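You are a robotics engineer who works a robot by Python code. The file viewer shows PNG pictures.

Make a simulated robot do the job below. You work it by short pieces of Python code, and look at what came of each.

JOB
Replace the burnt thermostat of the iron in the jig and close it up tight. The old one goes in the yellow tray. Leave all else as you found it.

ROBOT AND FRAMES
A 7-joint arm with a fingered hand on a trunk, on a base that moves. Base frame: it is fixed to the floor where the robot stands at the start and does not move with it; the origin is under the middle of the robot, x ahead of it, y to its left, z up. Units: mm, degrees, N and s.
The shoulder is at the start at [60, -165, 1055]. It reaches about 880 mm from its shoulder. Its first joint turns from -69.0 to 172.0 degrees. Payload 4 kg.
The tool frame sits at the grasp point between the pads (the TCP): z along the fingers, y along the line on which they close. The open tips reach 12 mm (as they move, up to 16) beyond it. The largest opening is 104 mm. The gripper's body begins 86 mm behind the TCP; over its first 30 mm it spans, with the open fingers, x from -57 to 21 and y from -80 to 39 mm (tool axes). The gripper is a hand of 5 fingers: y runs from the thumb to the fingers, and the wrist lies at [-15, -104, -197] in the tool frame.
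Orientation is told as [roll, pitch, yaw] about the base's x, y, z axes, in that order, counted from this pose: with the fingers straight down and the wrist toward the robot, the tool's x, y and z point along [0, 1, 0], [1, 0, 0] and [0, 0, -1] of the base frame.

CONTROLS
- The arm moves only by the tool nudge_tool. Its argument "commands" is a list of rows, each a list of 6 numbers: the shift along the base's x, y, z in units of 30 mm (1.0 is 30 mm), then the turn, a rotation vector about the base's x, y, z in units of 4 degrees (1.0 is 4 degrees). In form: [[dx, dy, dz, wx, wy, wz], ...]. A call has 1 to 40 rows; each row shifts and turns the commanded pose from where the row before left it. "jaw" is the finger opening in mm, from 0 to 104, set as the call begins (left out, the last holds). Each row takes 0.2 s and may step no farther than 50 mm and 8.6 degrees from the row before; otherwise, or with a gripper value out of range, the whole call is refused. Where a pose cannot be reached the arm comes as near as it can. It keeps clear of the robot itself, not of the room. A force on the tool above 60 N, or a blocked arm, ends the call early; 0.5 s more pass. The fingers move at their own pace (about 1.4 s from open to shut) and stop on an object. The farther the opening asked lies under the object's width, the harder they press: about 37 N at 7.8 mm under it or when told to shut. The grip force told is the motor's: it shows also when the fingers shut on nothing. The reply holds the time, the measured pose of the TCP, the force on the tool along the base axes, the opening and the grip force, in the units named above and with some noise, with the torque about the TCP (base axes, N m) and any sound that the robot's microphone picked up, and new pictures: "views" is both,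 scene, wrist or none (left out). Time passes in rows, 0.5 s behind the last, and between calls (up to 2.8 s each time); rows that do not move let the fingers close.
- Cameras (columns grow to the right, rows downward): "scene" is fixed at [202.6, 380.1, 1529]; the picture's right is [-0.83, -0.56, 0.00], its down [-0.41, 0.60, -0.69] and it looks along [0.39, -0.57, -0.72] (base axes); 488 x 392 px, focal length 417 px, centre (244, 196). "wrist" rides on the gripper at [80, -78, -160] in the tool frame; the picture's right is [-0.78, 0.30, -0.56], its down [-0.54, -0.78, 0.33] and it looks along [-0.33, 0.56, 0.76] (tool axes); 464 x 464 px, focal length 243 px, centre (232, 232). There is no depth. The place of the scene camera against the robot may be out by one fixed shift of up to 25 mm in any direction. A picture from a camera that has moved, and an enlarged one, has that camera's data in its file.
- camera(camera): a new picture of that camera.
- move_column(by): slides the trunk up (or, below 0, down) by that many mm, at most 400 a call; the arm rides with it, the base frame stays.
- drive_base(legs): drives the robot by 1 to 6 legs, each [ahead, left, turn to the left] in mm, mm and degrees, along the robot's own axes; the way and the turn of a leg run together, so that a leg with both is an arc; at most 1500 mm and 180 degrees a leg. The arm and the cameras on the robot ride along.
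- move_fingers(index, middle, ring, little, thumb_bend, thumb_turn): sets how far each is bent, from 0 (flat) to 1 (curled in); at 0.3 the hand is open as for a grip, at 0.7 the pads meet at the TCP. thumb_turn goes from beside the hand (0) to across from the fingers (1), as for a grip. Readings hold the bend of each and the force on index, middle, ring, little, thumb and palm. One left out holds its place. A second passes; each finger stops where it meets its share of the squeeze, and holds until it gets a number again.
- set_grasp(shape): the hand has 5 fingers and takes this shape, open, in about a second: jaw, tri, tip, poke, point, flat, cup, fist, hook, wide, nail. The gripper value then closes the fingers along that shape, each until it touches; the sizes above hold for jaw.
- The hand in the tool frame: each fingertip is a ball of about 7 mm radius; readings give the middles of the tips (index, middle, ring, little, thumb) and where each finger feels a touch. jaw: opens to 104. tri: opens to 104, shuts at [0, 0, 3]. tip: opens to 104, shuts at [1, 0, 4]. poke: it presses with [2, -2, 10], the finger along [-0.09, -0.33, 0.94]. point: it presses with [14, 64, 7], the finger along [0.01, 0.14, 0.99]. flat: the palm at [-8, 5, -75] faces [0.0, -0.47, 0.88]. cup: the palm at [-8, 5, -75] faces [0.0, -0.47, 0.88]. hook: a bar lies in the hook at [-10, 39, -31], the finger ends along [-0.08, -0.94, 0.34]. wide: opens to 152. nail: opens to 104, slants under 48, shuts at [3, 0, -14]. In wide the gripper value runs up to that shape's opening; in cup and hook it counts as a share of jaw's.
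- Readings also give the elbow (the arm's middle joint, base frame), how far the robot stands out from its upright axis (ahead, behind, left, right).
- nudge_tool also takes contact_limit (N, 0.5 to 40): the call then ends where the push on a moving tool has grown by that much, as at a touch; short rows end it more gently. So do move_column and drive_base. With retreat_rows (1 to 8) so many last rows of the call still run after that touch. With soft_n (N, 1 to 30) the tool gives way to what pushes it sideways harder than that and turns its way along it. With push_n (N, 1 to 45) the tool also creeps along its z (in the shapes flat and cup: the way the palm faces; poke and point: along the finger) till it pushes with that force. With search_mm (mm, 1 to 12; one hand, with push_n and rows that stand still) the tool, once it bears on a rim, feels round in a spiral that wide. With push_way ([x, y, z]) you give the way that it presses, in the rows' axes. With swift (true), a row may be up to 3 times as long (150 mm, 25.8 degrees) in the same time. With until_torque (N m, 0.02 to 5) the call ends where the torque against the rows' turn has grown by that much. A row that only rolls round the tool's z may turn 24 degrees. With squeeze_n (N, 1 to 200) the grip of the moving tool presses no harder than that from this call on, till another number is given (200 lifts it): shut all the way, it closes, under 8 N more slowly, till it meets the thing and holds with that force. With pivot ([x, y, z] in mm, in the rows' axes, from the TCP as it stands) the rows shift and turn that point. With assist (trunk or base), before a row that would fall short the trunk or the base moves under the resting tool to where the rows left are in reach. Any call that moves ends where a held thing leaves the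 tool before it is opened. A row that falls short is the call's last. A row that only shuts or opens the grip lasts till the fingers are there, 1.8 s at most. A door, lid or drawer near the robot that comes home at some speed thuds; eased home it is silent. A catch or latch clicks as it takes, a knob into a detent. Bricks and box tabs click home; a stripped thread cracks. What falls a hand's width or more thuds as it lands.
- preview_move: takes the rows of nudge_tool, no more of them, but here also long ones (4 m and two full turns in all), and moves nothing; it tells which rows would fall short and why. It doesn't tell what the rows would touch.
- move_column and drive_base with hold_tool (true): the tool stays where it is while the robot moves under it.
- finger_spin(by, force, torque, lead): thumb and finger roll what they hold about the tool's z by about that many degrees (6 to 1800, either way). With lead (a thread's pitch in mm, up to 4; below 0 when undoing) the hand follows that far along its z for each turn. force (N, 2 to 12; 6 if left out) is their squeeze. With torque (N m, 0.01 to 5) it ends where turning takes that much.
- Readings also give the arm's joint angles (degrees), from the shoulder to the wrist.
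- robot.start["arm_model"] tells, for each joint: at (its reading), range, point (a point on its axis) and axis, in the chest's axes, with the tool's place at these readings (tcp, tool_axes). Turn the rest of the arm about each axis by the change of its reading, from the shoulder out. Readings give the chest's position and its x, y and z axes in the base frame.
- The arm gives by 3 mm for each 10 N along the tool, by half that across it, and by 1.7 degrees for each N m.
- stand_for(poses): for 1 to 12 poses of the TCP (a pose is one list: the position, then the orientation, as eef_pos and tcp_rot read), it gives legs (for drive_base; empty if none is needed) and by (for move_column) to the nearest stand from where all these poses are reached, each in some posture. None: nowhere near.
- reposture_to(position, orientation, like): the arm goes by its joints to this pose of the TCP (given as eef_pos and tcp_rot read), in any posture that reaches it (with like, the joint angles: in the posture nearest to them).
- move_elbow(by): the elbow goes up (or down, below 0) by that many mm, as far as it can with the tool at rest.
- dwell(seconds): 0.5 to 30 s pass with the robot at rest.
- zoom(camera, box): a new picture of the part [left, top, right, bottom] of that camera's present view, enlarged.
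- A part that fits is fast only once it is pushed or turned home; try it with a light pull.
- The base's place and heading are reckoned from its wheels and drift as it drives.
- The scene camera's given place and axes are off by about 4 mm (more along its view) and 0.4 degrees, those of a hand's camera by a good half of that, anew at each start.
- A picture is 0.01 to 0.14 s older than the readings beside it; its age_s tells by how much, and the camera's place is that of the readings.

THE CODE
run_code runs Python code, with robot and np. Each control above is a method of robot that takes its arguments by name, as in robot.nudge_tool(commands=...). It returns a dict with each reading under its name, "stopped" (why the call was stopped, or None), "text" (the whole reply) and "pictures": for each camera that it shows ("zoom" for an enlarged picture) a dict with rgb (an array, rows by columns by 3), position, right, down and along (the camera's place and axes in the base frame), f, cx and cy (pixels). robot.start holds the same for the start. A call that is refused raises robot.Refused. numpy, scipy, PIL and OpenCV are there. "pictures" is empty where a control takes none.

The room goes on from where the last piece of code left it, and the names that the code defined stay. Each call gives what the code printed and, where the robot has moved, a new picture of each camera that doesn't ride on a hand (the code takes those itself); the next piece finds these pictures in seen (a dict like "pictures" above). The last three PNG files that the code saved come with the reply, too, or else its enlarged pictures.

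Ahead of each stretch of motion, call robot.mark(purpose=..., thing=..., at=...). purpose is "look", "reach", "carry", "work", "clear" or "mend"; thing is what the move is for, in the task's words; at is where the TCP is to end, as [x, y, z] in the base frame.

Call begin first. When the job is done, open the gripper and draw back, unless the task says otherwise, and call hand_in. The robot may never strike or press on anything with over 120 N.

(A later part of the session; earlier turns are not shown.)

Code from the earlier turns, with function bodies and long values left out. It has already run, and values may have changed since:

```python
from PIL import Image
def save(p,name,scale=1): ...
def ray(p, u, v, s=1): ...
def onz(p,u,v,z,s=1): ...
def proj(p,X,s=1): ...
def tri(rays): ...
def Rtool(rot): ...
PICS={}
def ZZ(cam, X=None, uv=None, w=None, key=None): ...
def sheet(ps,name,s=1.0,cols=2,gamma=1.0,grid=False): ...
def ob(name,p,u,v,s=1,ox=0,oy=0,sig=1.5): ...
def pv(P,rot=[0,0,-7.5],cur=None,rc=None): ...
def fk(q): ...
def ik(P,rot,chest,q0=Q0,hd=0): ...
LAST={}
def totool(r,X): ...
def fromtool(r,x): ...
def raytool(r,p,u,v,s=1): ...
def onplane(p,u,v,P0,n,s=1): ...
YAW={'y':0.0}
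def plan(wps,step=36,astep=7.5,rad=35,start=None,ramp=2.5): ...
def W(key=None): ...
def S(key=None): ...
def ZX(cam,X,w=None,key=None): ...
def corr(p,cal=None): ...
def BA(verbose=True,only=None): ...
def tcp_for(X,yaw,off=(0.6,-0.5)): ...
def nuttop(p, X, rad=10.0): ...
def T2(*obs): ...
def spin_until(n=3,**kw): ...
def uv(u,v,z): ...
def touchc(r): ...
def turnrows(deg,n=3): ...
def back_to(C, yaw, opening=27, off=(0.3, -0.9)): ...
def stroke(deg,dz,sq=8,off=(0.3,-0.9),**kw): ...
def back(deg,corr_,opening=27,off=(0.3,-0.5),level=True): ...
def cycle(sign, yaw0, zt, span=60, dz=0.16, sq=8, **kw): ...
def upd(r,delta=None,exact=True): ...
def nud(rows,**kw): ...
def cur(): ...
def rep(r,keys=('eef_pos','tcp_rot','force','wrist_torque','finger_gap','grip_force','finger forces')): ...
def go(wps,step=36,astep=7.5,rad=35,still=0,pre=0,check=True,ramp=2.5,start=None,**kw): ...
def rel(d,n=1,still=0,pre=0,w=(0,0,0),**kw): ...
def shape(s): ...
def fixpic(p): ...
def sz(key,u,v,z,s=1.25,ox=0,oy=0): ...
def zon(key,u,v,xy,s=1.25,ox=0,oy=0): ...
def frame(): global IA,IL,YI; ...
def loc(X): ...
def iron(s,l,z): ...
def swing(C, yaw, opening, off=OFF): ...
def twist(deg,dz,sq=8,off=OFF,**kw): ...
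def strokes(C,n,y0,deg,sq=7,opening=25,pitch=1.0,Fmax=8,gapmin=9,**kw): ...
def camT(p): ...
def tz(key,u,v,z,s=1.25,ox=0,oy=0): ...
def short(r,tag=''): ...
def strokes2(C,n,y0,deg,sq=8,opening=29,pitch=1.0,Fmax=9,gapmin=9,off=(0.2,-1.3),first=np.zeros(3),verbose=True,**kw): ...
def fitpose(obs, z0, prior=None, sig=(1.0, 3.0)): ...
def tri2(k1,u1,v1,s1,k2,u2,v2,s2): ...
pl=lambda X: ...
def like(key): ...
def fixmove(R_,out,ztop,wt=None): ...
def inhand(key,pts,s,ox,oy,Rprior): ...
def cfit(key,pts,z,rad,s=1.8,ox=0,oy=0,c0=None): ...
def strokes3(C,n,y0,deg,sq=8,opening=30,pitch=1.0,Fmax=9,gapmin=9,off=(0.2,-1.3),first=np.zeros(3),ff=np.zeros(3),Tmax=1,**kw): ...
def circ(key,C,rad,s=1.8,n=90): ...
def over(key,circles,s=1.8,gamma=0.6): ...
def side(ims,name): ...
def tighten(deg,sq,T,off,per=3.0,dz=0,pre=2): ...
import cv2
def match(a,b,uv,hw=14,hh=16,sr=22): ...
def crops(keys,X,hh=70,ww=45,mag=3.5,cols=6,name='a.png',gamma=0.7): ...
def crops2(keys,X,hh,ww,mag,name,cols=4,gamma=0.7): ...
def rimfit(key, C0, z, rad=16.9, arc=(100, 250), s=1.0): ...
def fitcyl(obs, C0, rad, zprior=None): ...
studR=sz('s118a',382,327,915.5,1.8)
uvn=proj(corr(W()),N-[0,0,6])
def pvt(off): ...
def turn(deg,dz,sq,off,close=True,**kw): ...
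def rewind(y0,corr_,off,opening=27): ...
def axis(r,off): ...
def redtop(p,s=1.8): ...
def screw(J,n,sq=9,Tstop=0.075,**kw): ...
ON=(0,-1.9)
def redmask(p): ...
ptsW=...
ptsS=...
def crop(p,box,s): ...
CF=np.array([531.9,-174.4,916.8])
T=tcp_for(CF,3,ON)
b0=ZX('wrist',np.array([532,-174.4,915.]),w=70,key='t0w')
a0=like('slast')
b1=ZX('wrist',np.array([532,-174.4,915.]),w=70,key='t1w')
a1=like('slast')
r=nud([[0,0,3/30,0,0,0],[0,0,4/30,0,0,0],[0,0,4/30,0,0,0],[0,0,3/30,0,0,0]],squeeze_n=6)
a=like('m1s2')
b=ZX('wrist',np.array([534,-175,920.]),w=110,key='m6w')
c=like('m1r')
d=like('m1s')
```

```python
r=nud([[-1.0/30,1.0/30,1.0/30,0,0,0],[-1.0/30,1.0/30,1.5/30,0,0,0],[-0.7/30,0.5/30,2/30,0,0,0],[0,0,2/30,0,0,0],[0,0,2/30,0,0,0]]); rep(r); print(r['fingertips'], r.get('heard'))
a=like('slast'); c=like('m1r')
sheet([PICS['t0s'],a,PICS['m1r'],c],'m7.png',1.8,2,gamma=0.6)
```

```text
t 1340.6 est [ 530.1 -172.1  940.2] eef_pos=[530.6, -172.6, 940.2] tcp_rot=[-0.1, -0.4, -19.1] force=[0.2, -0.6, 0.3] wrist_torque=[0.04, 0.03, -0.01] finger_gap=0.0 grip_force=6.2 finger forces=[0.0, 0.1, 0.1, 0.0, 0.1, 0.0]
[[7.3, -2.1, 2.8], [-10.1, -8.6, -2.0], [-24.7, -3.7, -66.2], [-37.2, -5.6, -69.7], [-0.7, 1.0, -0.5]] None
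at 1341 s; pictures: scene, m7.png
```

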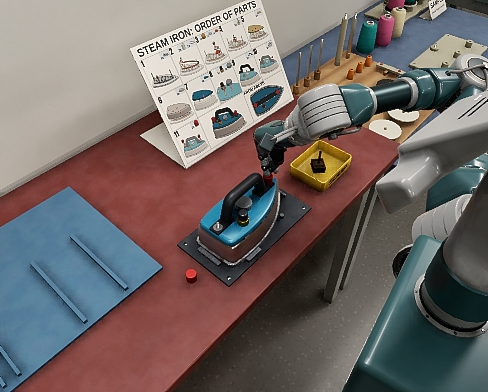

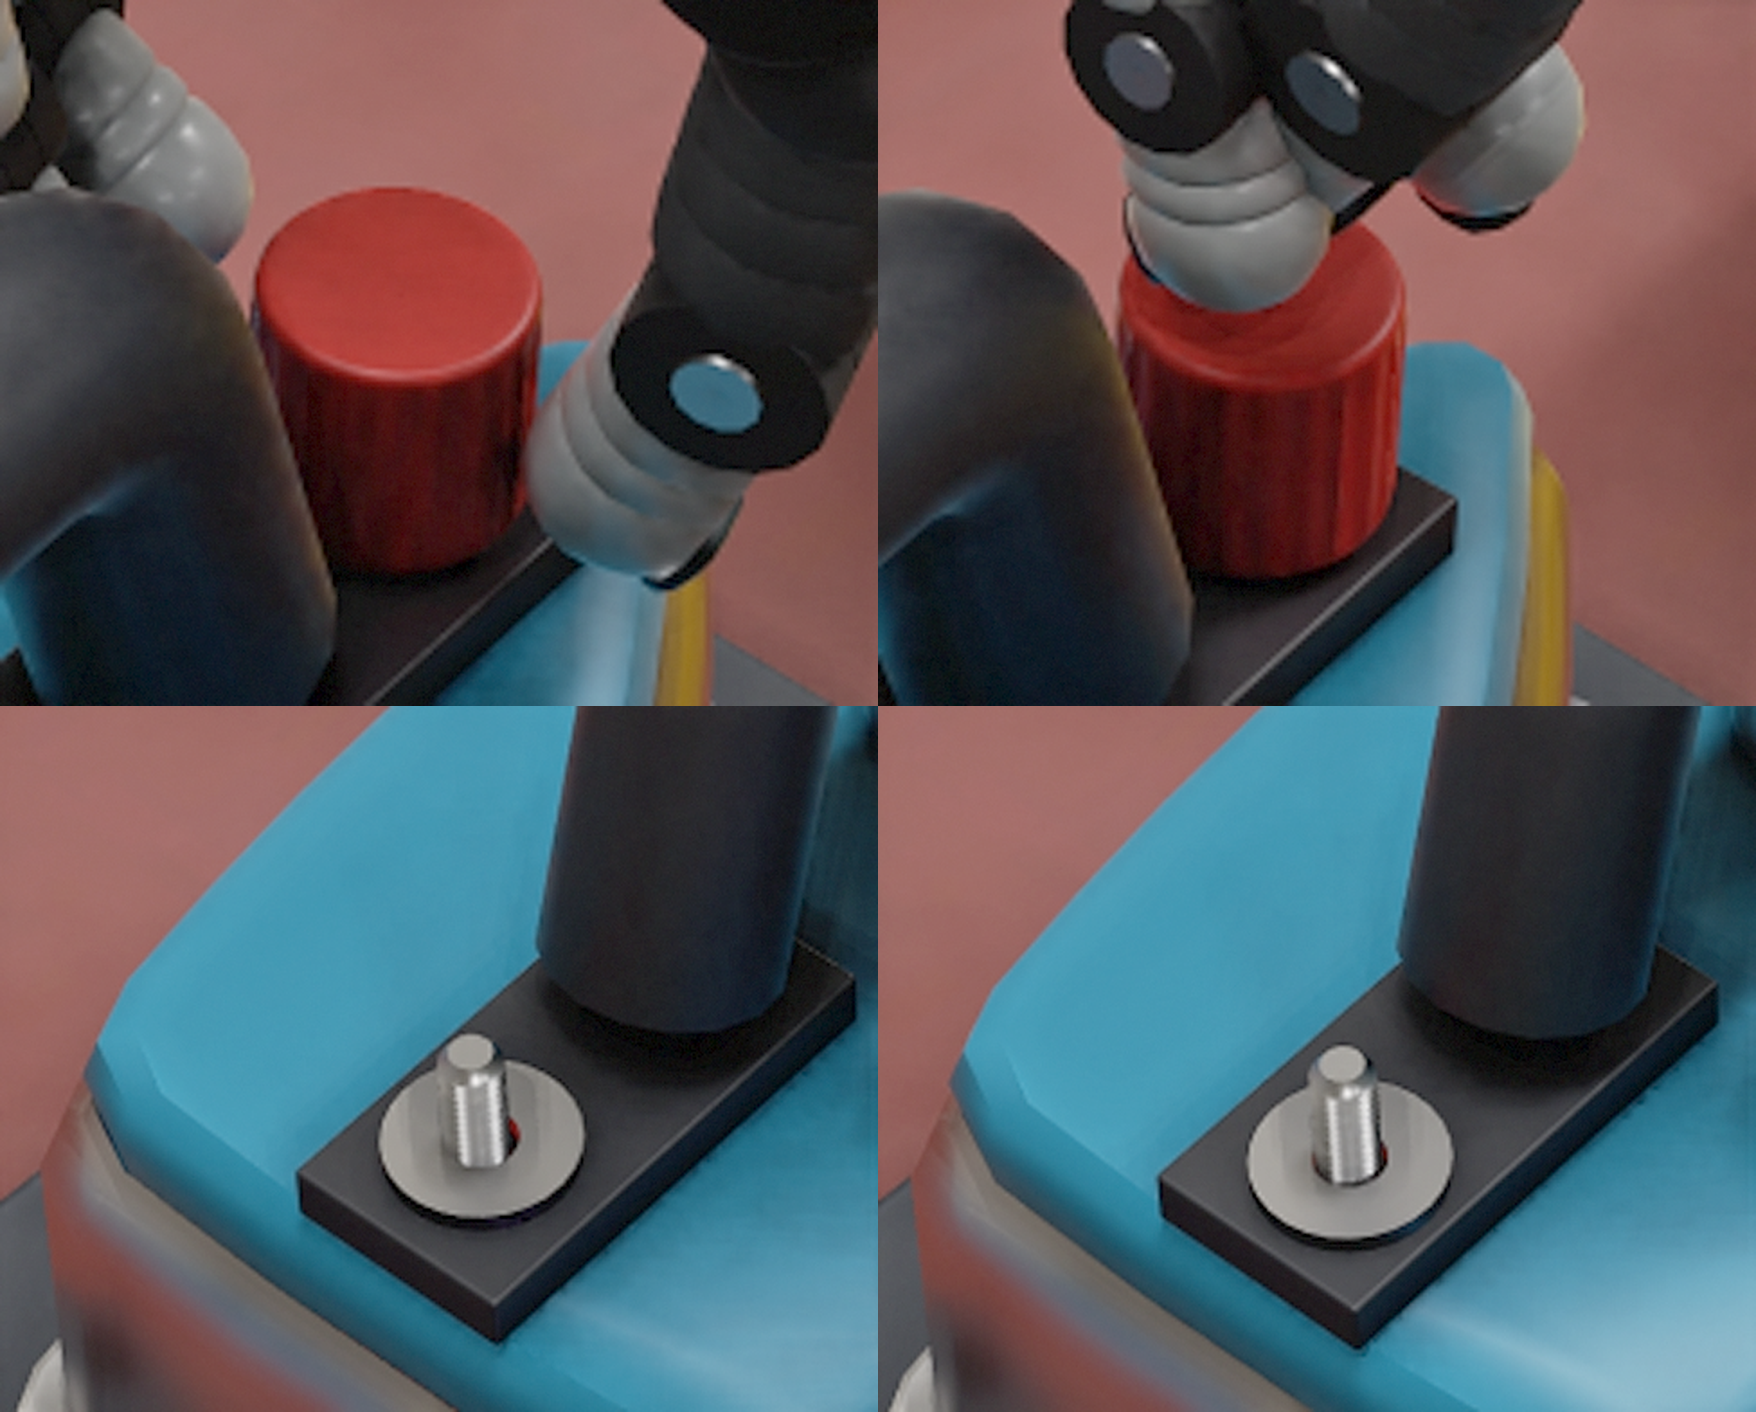

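```python
T=tcp_for([532.7,-173.6,935],3,ON)
robot.mark(purpose='mend',thing='front cap nut',at=[float(x) for x in np.r_[T[:2],917.5]])
r=go([np.r_[T,0,0,3]],jaw=29,pre=1,astep=8.4,ramp=1)
a=like('slast'); PICS['m8s']=a; b=ZX('wrist',np.array([532.7,-174,920.]),w=80,key='m8w')
def enh(p,box,s=3):
    im=p['rgb'][box[1]:box[3],box[0]:box[2],0].astype('float32')
    im=cv2.resize(im,None,fx=s,fy=s,interpolation=cv2.INTER_CUBIC)
    lo=cv2.GaussianBlur(im,(0,0),7*s); hi=cv2.GaussianBlur(im,(0,0),0.9*s)
    return np.clip(128+500*(hi-lo)/(lo+10),0,255).astype('uint8')
o=np.vstack([np.hstack([enh(PICS['m3w'],(90,130,330,340)),enh(b,(90,130,330,340))]),np.hstack([enh(PICS['m3s'],(100,95,340,335)),enh(a,(100,95,340,335))])])
Image.fromarray(o).save('m8e.png')
sheet([PICS['m3s'],PICS['m3w'],a,b],'m8.png',1.8,2,gamma=0.6)
```

```text
t 1342.9 est [ 535.1 -173.5  935. ] eef_pos=[535.6, -173.5, 935.1] tcp_rot=[-0.3, 0.0, 3.3] force=[0.0, 0.0, 0.1] wrist_torque=[0.03, 0.0, 0.01] finger_gap=29.3 grip_force=0.0 finger forces=[0.0, 0.0, 0.1, 0.1, 0.1, 0.0]
at 1343 s; pictures: scene, m8e.png, m8.png
```

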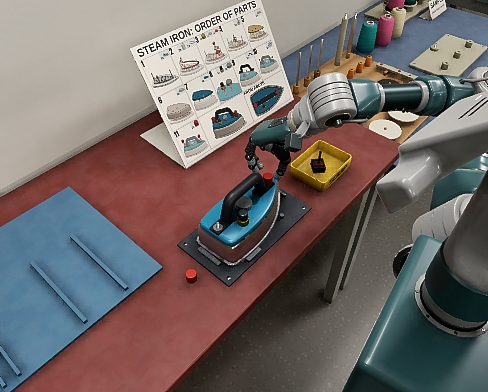

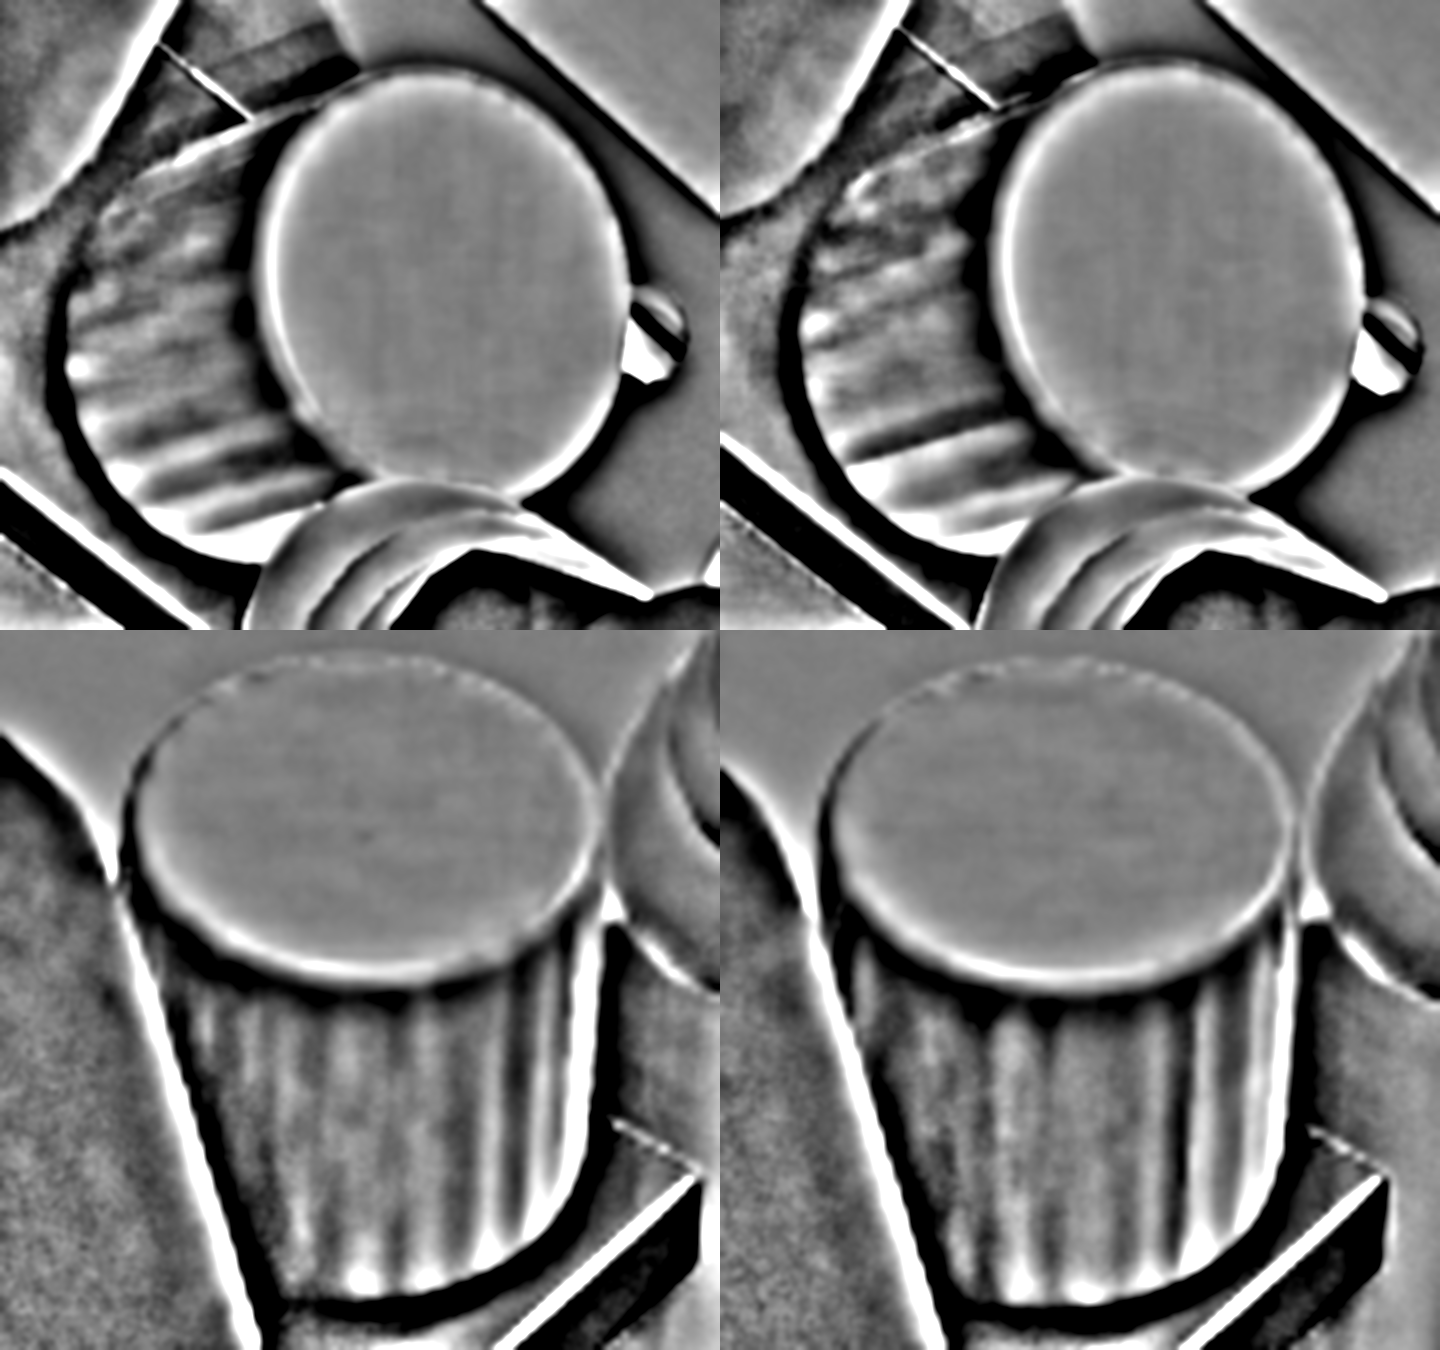

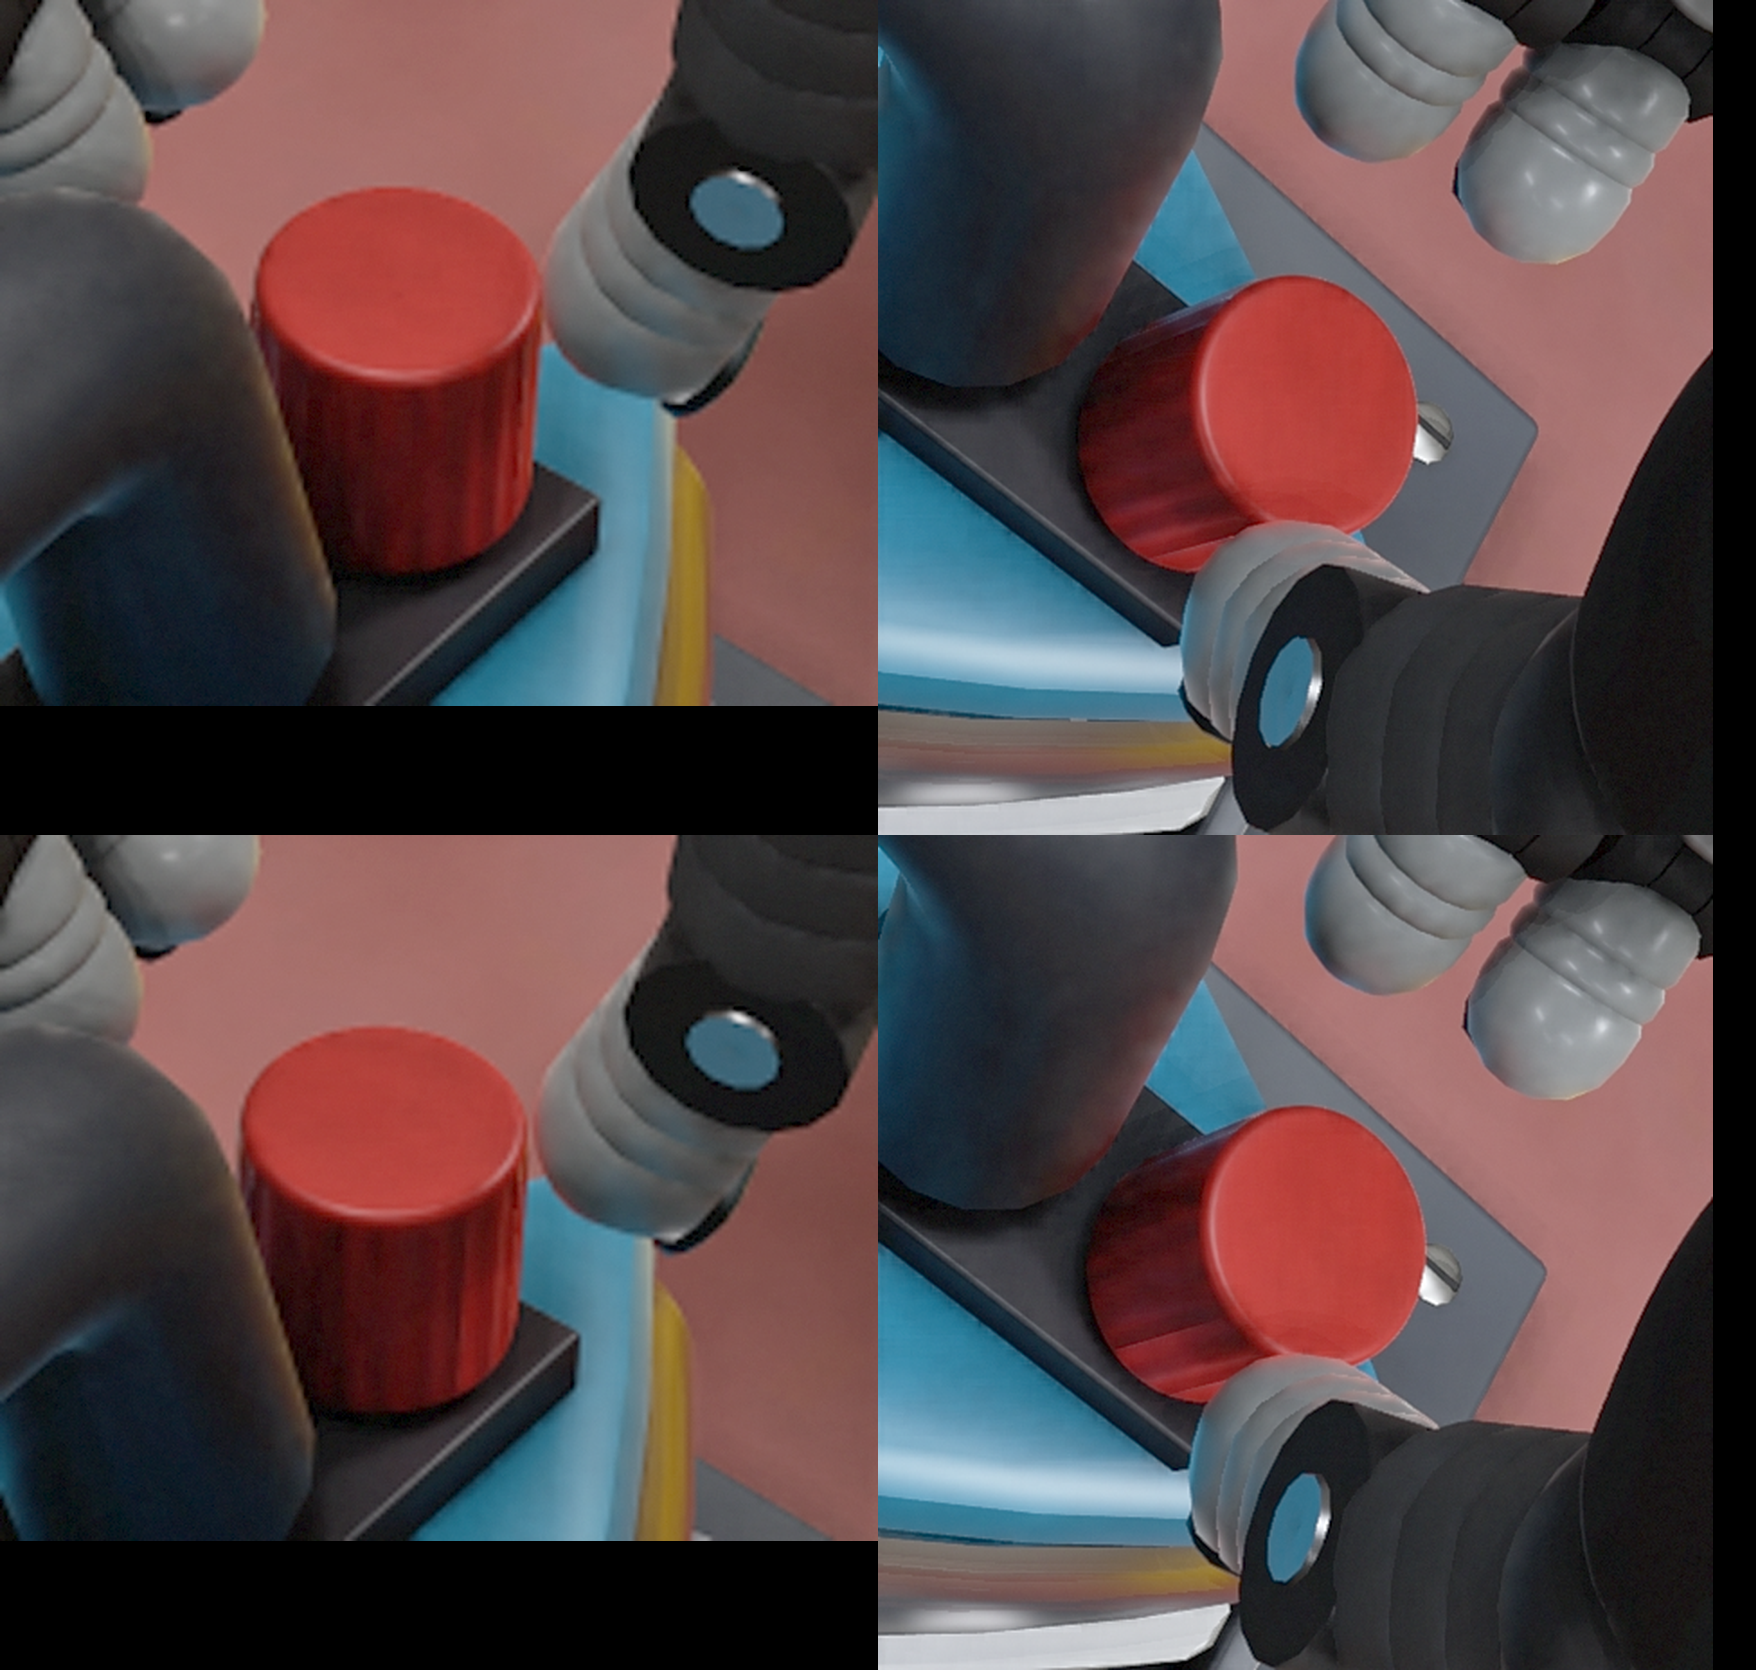

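```python
cw=cfit('m8w',[(u+9,v-4) for u,v in ptsW],923,None,ox=878); cs=cfit('m8s',[(u-14,v+5) for u,v in ptsS],923,None); print(cw,cs)
CF=np.r_[(cw[:2]+cs[:2])/2,918.0]
T=tcp_for(CF,3,ON); print(T)
r=go([np.r_[T,0,0,3]],step=7,ramp=1)
def st(r,tag=''):
    ft=np.array(r['fingertips'])[[0,1,4]]
    tc=r.get('touch'); tc=[tc[i] for i in (0,1,4)] if tc else None
    print(tag,r['time'],r['eef_pos'],r['tcp_rot'][2],'F',r['force'],'T',r['wrist_torque'],'gap',r['finger_gap'],'ff',[r['finger forces'][i] for i in(0,1,4)],'\n    tips',ft.tolist(),'tc',tc,r['stopped'] or '',r.get('heard') or '')
b=ZX('wrist',np.r_[CF[:2],918],w=70,key='m9w')
robot.mark(purpose='work',thing='front cap nut',at=[float(x) for x in T])
r=nud([[0]*6]*3,jaw=0,squeeze_n=14); st(r)
b2=ZX('wrist',np.r_[CF[:2],918],w=70,key='m9w2')
sheet([b,b2],'m9.png',1.8,2,gamma=0.6)
```

```text
[ 533.5 -173.9   10.3] [ 533.1 -173.6   10.5]
[ 535.2 -173.7  918. ]
t 1343.9 est [ 535.1 -173.9  917.7] eef_pos=[535.0, -174.3, 917.2] tcp_rot=[0.2, 0.3, 3.1] force=[0.3, -0.6, -0.9] wrist_torque=[0.02, 0.01, -0.02] finger_gap=29.3 grip_force=0.1 finger forces=[0.1, 0.0, 0.0, 0.0, 0.0, 0.0]
 1345.6 [535.4, -174.6, 917.4] 3.2 F [0.3, -0.6, 0.4] T [-0.03, 0.03, -0.01] gap 9.8 ff [6.8, 4.6, 11.4] 
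    tips [[10.1, 9.6, 4.5], [-8.9, 9.1, 4.0], [0.3, -17.8, 3.0]] tc [[6.8, 6.0, 3.9], [-7.1, 5.1, 4.4], [1.3, -13.2, 2.8]]
at 1346 s; pictures: scene, m9.png
```

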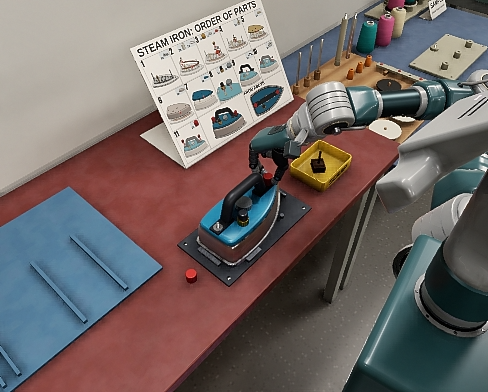

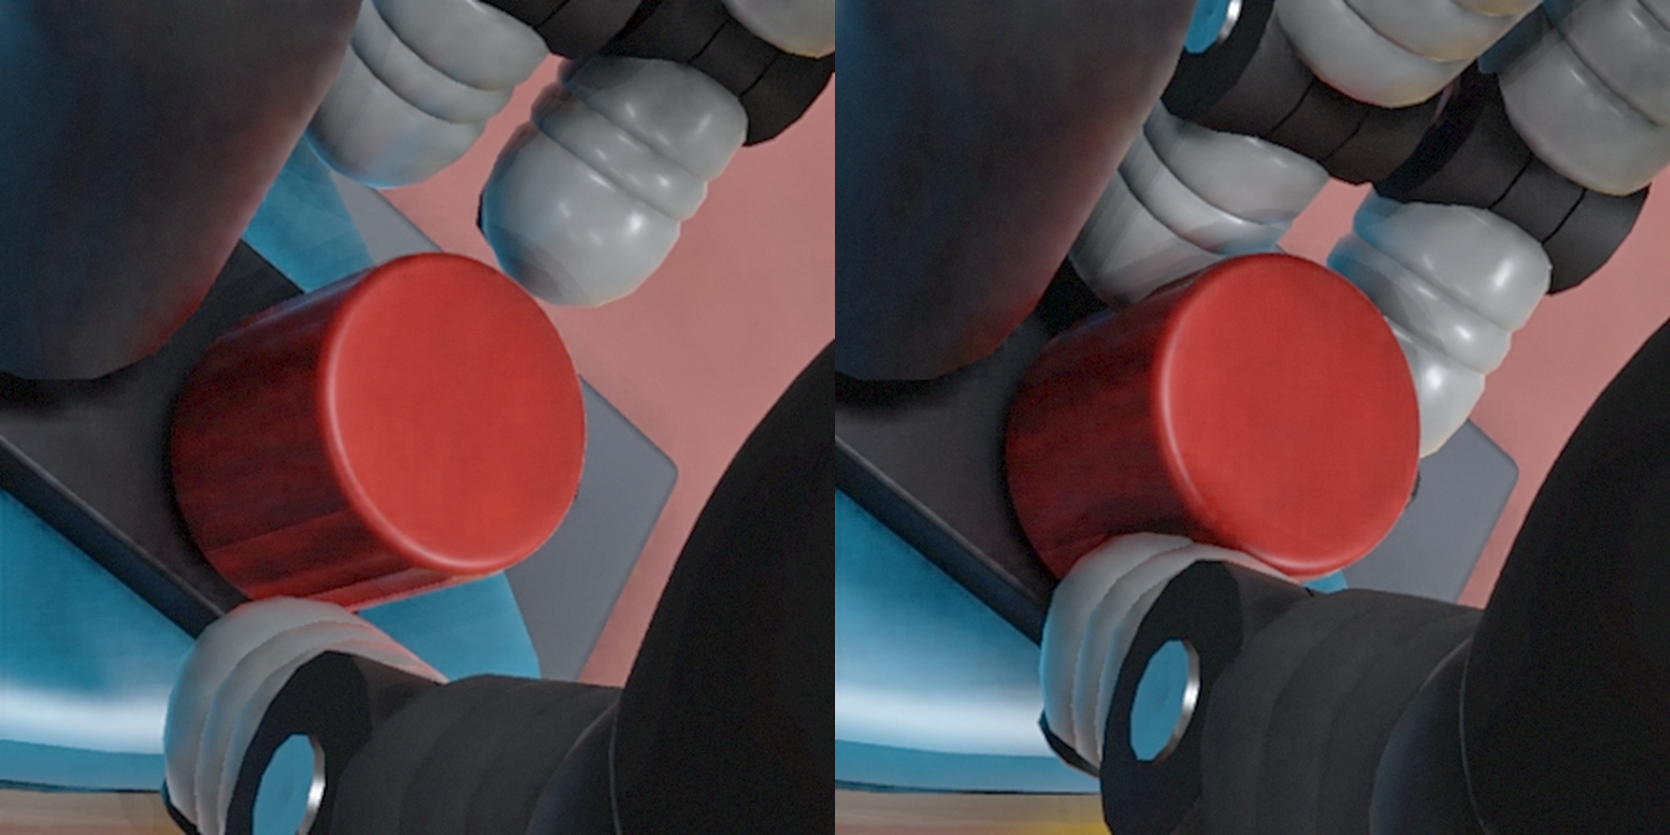

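```python
OFF=(0.9,-2.4)
def creep(deg,sq,off,n=2,still=2,**kw):
    y0=YAW['y']
    r=nud([[0,0,deg/360/30/n,0,0,deg/4/n]]*n+[[0]*6]*still,pivot=pvt(off),**kw); YAW['y']=y0+deg; cur(); return r
LOG=[]
for i in range(5):
    r=creep(-5,14,OFF); st(r); LOG.append(r)
    ft=np.array(r['fingertips'])
    if ft[0,0]>12.3 or r['finger_gap']<7 or np.linalg.norm(r['force'])>5 or r['stopped']: break
```

```text
1346.7 [535.5, -174.8, 917.4] -1.8 F [-0.6, 1.2, -0.1] T [0.01, 0.0, 0.07] gap 9.4 ff [8.9, 6.4, 14.5] 
    tips [[9.3, 8.5, 3.9], [-8.9, 9.1, 4.0], [-0.8, -18.9, 2.7]] tc [[7.0, 4.4, 4.3], [-7.4, 4.9, 3.6], [1.5, -13.3, 3.6]]  
 1347.6 [535.8, -174.5, 917.6] -6.9 F [2.7, 0.4, -0.1] T [0.01, -0.02, 0.12] gap 9.4 ff [10.0, 7.8, 14.1] 
    tips [[9.3, 9.4, 4.2], [-8.9, 9.1, 4.0], [-2.5, -17.1, 2.6]] tc [[6.6, 6.0, 4.1], [-6.8, 5.6, 3.7], [0.3, -11.9, 3.1]]  
 1348.5 [535.7, -174.3, 917.7] -11.8 F [1.5, -1.3, -0.1] T [-0.02, -0.01, 0.12] gap 8.3 ff [9.6, 7.8, 14.8] 
    tips [[8.5, 8.9, 3.8], [-8.9, 9.8, 3.8], [-2.5, -17.1, 2.6]] tc [[5.9, 6.2, 4.1], [-6.4, 5.8, 4.1], [-1.3, -12.3, 3.7]]  
 1349.5 [535.5, -174.5, 917.8] -16.7 F [-0.8, 1.7, -0.5] T [-0.04, -0.02, 0.18] gap 8.6 ff [10.3, 6.4, 12.9] 
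    tips [[8.5, 8.9, 3.8], [-8.9, 9.8, 3.8], [-1.2, -17.4, 2.8]] tc [[5.7, 5.6, 3.9], [-5.2, 6.8, 5.5], [-2.9, -11.3, 2.5]]  
 1350.4 [533.1, -174.6, 917.4] -21.5 F [0.2, 3.9, -0.3] T [0.04, 0.01, 0.16] gap 8.7 ff [12.9, 6.9, 12.7] 
    tips [[8.5, 8.9, 3.8], [-9.4, 8.9, 2.6], [1.4, -16.8, 2.8]] tc [[5.9, 5.3, 4.7], [-5.8, 5.3, 4.5], [-0.1, -11.3, 2.9]]
at 1350 s; pictures: scene
```

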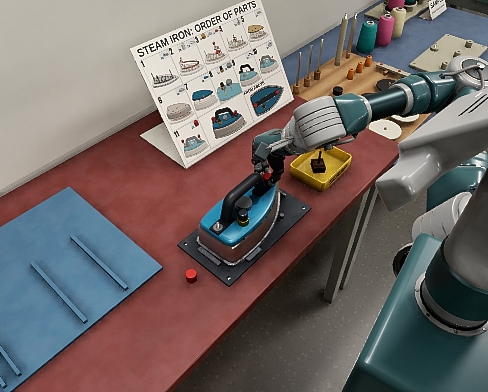

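```python
uvN=proj(corr(W()),np.r_[CF[:2],918])
def kn(tag):
    w=ZZ('wrist',uv=uvN,w=45,key=tag+'w'); s=ZX('scene',np.r_[CF[:2],912],w=22,key=tag+'s'); return w,s
w1,s1=kn('k1')
sheet([w1,s1],'k1.png',1.8,2,gamma=0.5)
```

```text
at 1350 s; pictures: k1.png
```

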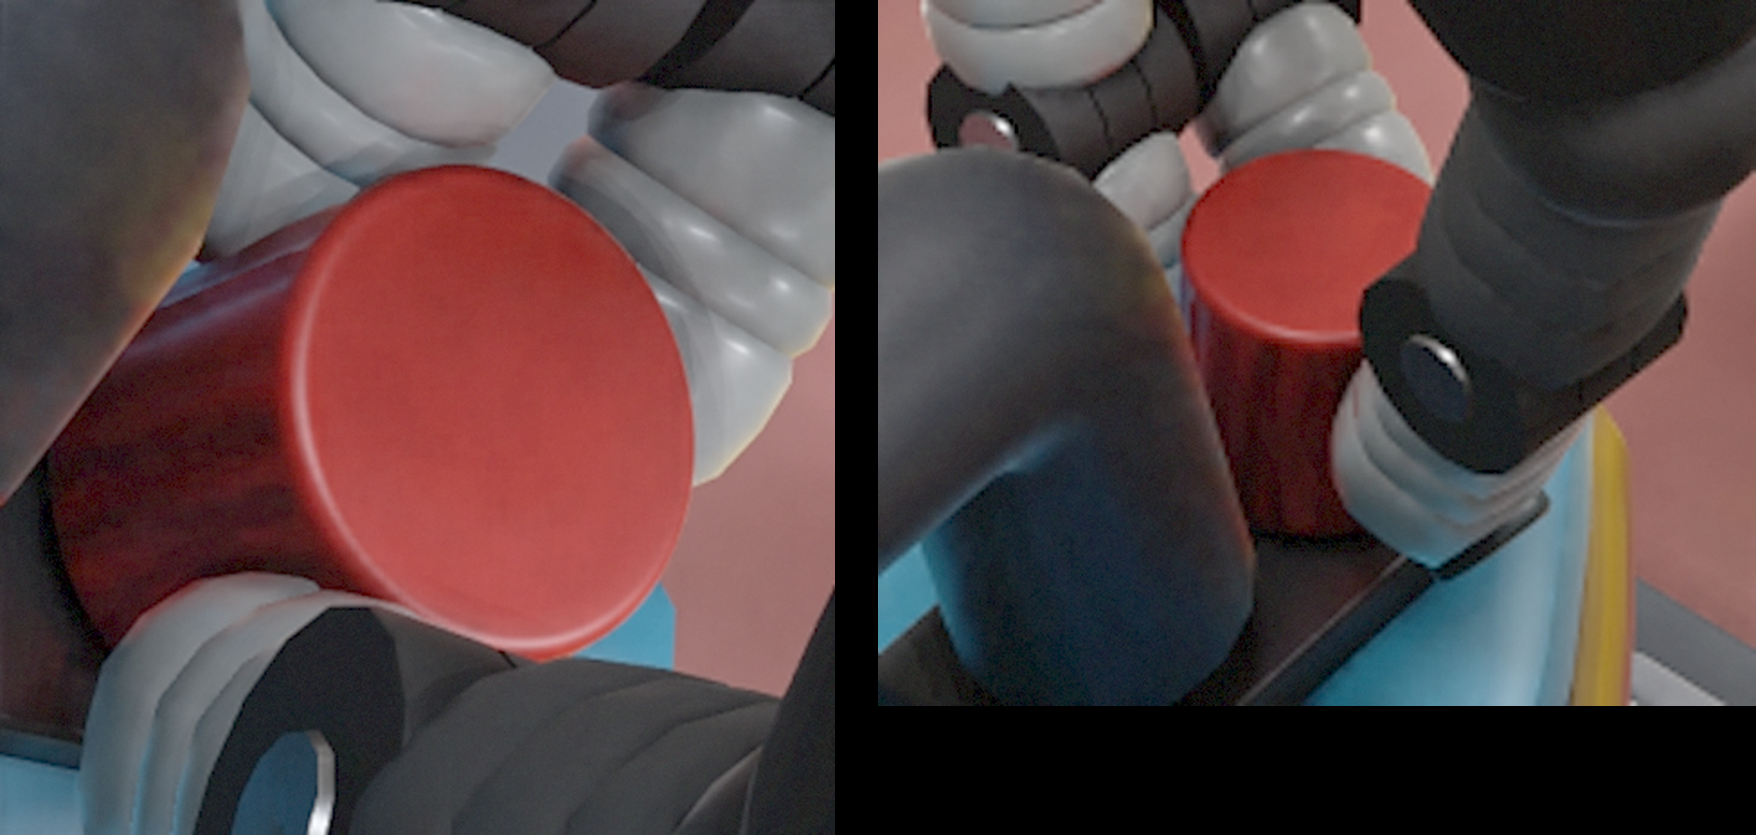

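```python
def avgz(cam,uv,w,n=4):
    ps=[ZZ(cam,uv=uv,w=w) for i in range(n)]
    p=dict(ps[0]); p['rgb']=np.mean([q['rgb'].astype(float) for q in ps],0); return p
uvS=proj(corr(S()),np.r_[CF[:2],912])
def strip(p,C,z0,z1,a0,a1):
    A=np.radians(np.arange(a0,a1,0.5)); Z=np.arange(z1,z0,-0.1); pc=corr(p)
    X=np.stack(np.broadcast_arrays(C[0]+10.3*np.cos(A)[None],C[1]+10.3*np.sin(A)[None],Z[:,None]),-1)
    d=X-np.array(pc['position']); zc=d@np.array(pc['along'])
    u=pc['cx']+pc['f']*(d@np.array(pc['right']))/zc; v=pc['cy']+pc['f']*(d@np.array(pc['down']))/zc
    return cv2.remap(p['rgb'][...,0].astype('float32'),u.astype('float32'),v.astype('float32'),cv2.INTER_CUBIC)
KN=[avgz('scene',uvS,22)]
for i in range(3):
    r=creep(-5,14,OFF); st(r); LOG.append(r); KN.append(avgz('scene',uvS,22))
    ft=np.array(r['fingertips'])
    if ft[0,0]>12.3 or r['finger_gap']<7 or np.linalg.norm(r['force'])>6 or r['stopped'] or r['wrist_torque'][2]>0.25 or r.get('heard'): break
ims=[]
for p in KN:
    s_=strip(p,CF,904,922,60,190); lo=cv2.GaussianBlur(s_,(0,0),sigmaX=20,sigmaY=10); hi=cv2.GaussianBlur(s_,(0,0),sigmaX=1.5,sigmaY=8)
    ims.append(np.clip(128+500*(hi-lo)/(lo+8),0,255).astype('uint8'))
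Image.fromarray(cv2.resize(np.vstack(ims),None,fx=4,fy=1.5)).save('k2.png')
sheet([dict(p,rgb=p['rgb'].astype('uint8')) for p in KN],'k2b.png',1.5,2,gamma=0.5)
```

```text
1351.3 [533.2, -174.4, 917.5] -26.7 F [1.4, 3.6, 0.6] T [0.02, -0.07, 0.19] gap 8.6 ff [13.6, 7.4, 13.2] 
    tips [[8.5, 8.9, 3.8], [-9.6, 9.8, 4.0], [0.9, -16.0, 2.5]] tc [[6.3, 6.4, 4.5], [-6.1, 5.7, 4.9], [-0.1, -11.0, 2.9]]  
 1352.2 [533.3, -174.4, 917.4] -31.5 F [1.3, 6.8, 1.7] T [0.0, -0.01, 0.21] gap 8.5 ff [15.3, 6.4, 14.1] 
    tips [[8.9, 8.2, 3.5], [-10.0, 8.9, 4.4], [-1.1, -16.9, 2.1]] tc [[6.0, 5.5, 4.1], [-5.9, 6.2, 5.3], [-1.0, -12.0, 2.9]]
at 1352 s; pictures: scene, k2.png, k2b.png
```

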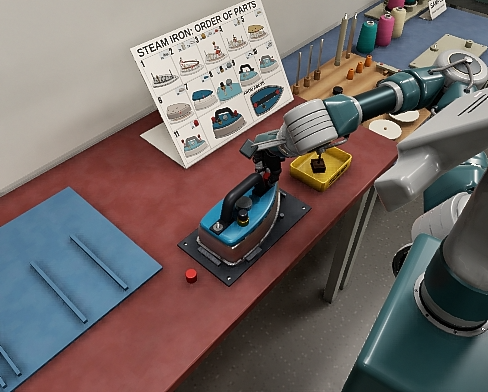

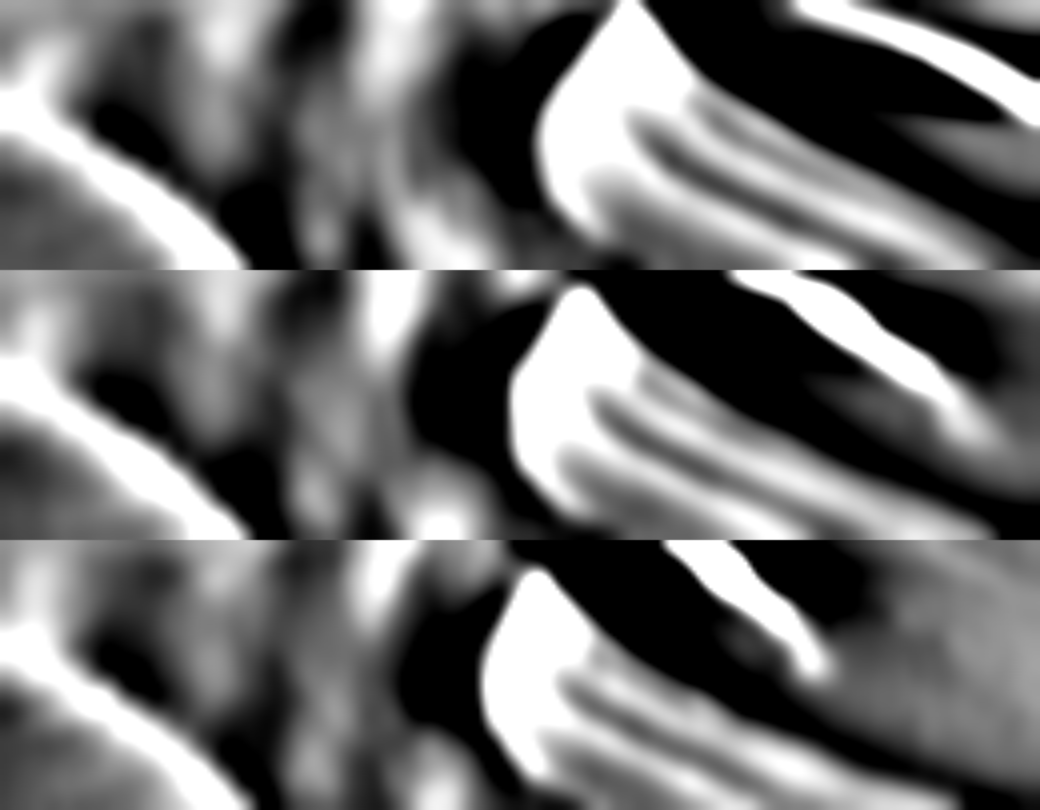

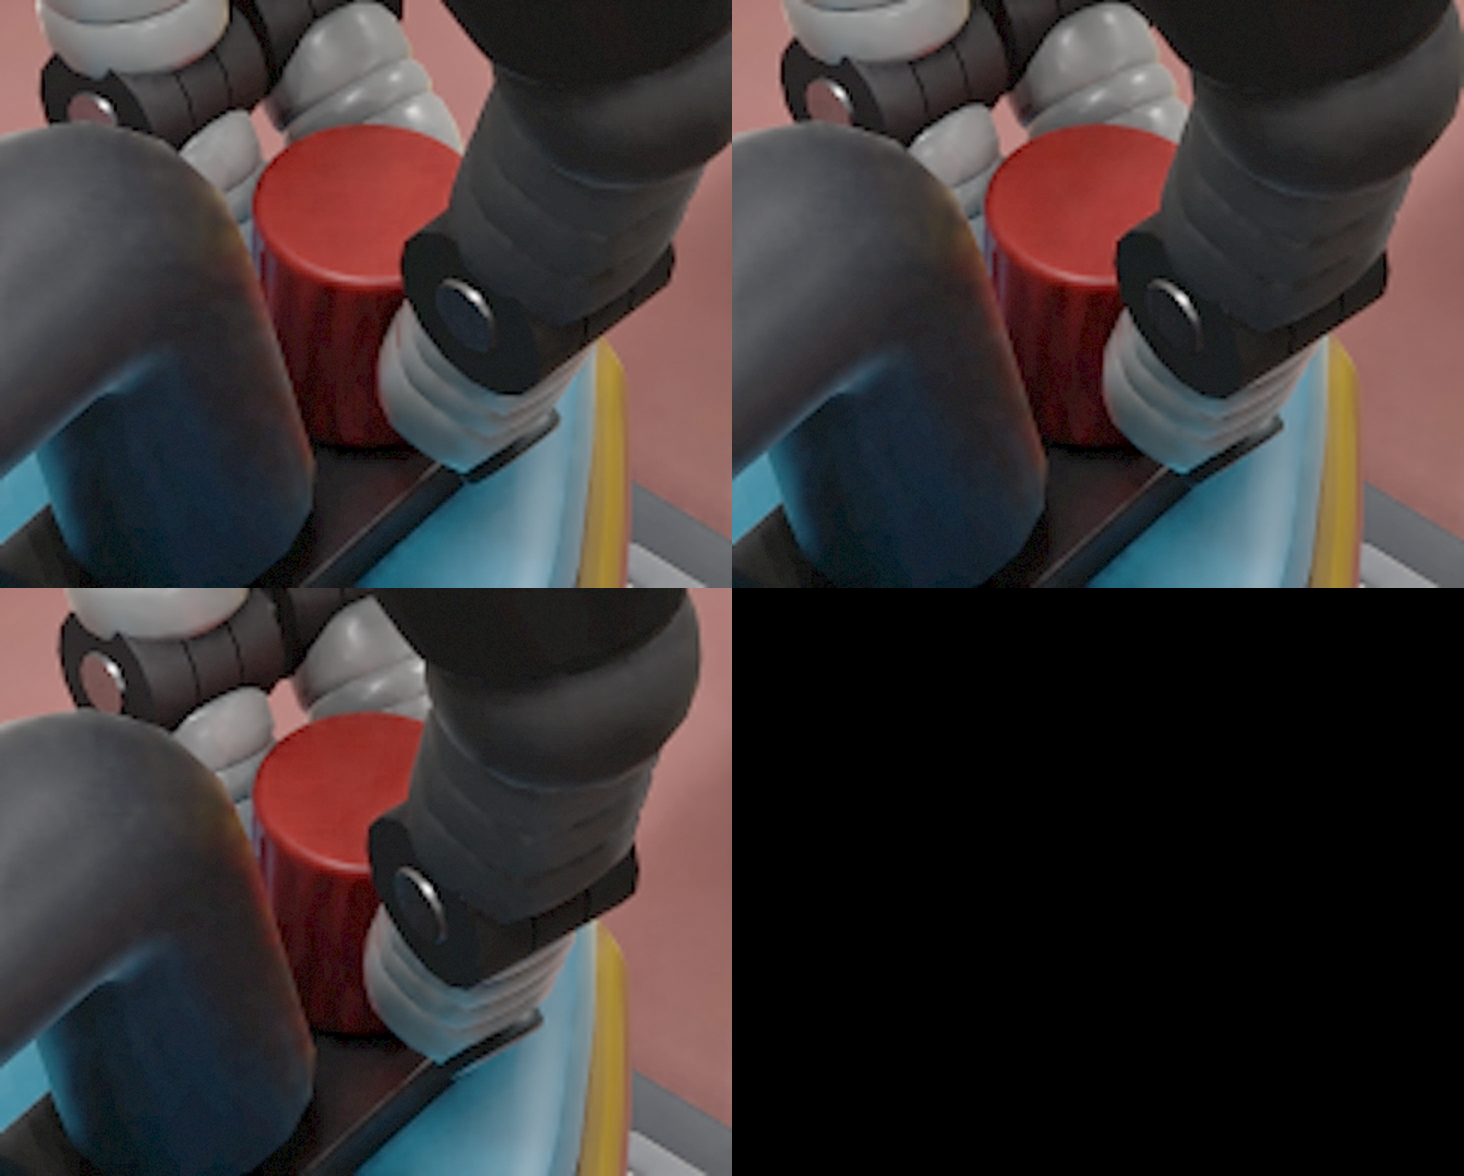

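```python
a=ZX('scene',np.array([556,65,832.]),w=30,key='rn'); b=ZX('scene',np.r_[studR[:2],910],w=30,key='rs')
sheet([a,b],'r1.png',1.8,2,gamma=0.8)
print(uvn)
```

```text
[228.7 277.3]
at 1352 s; pictures: r1.png
```

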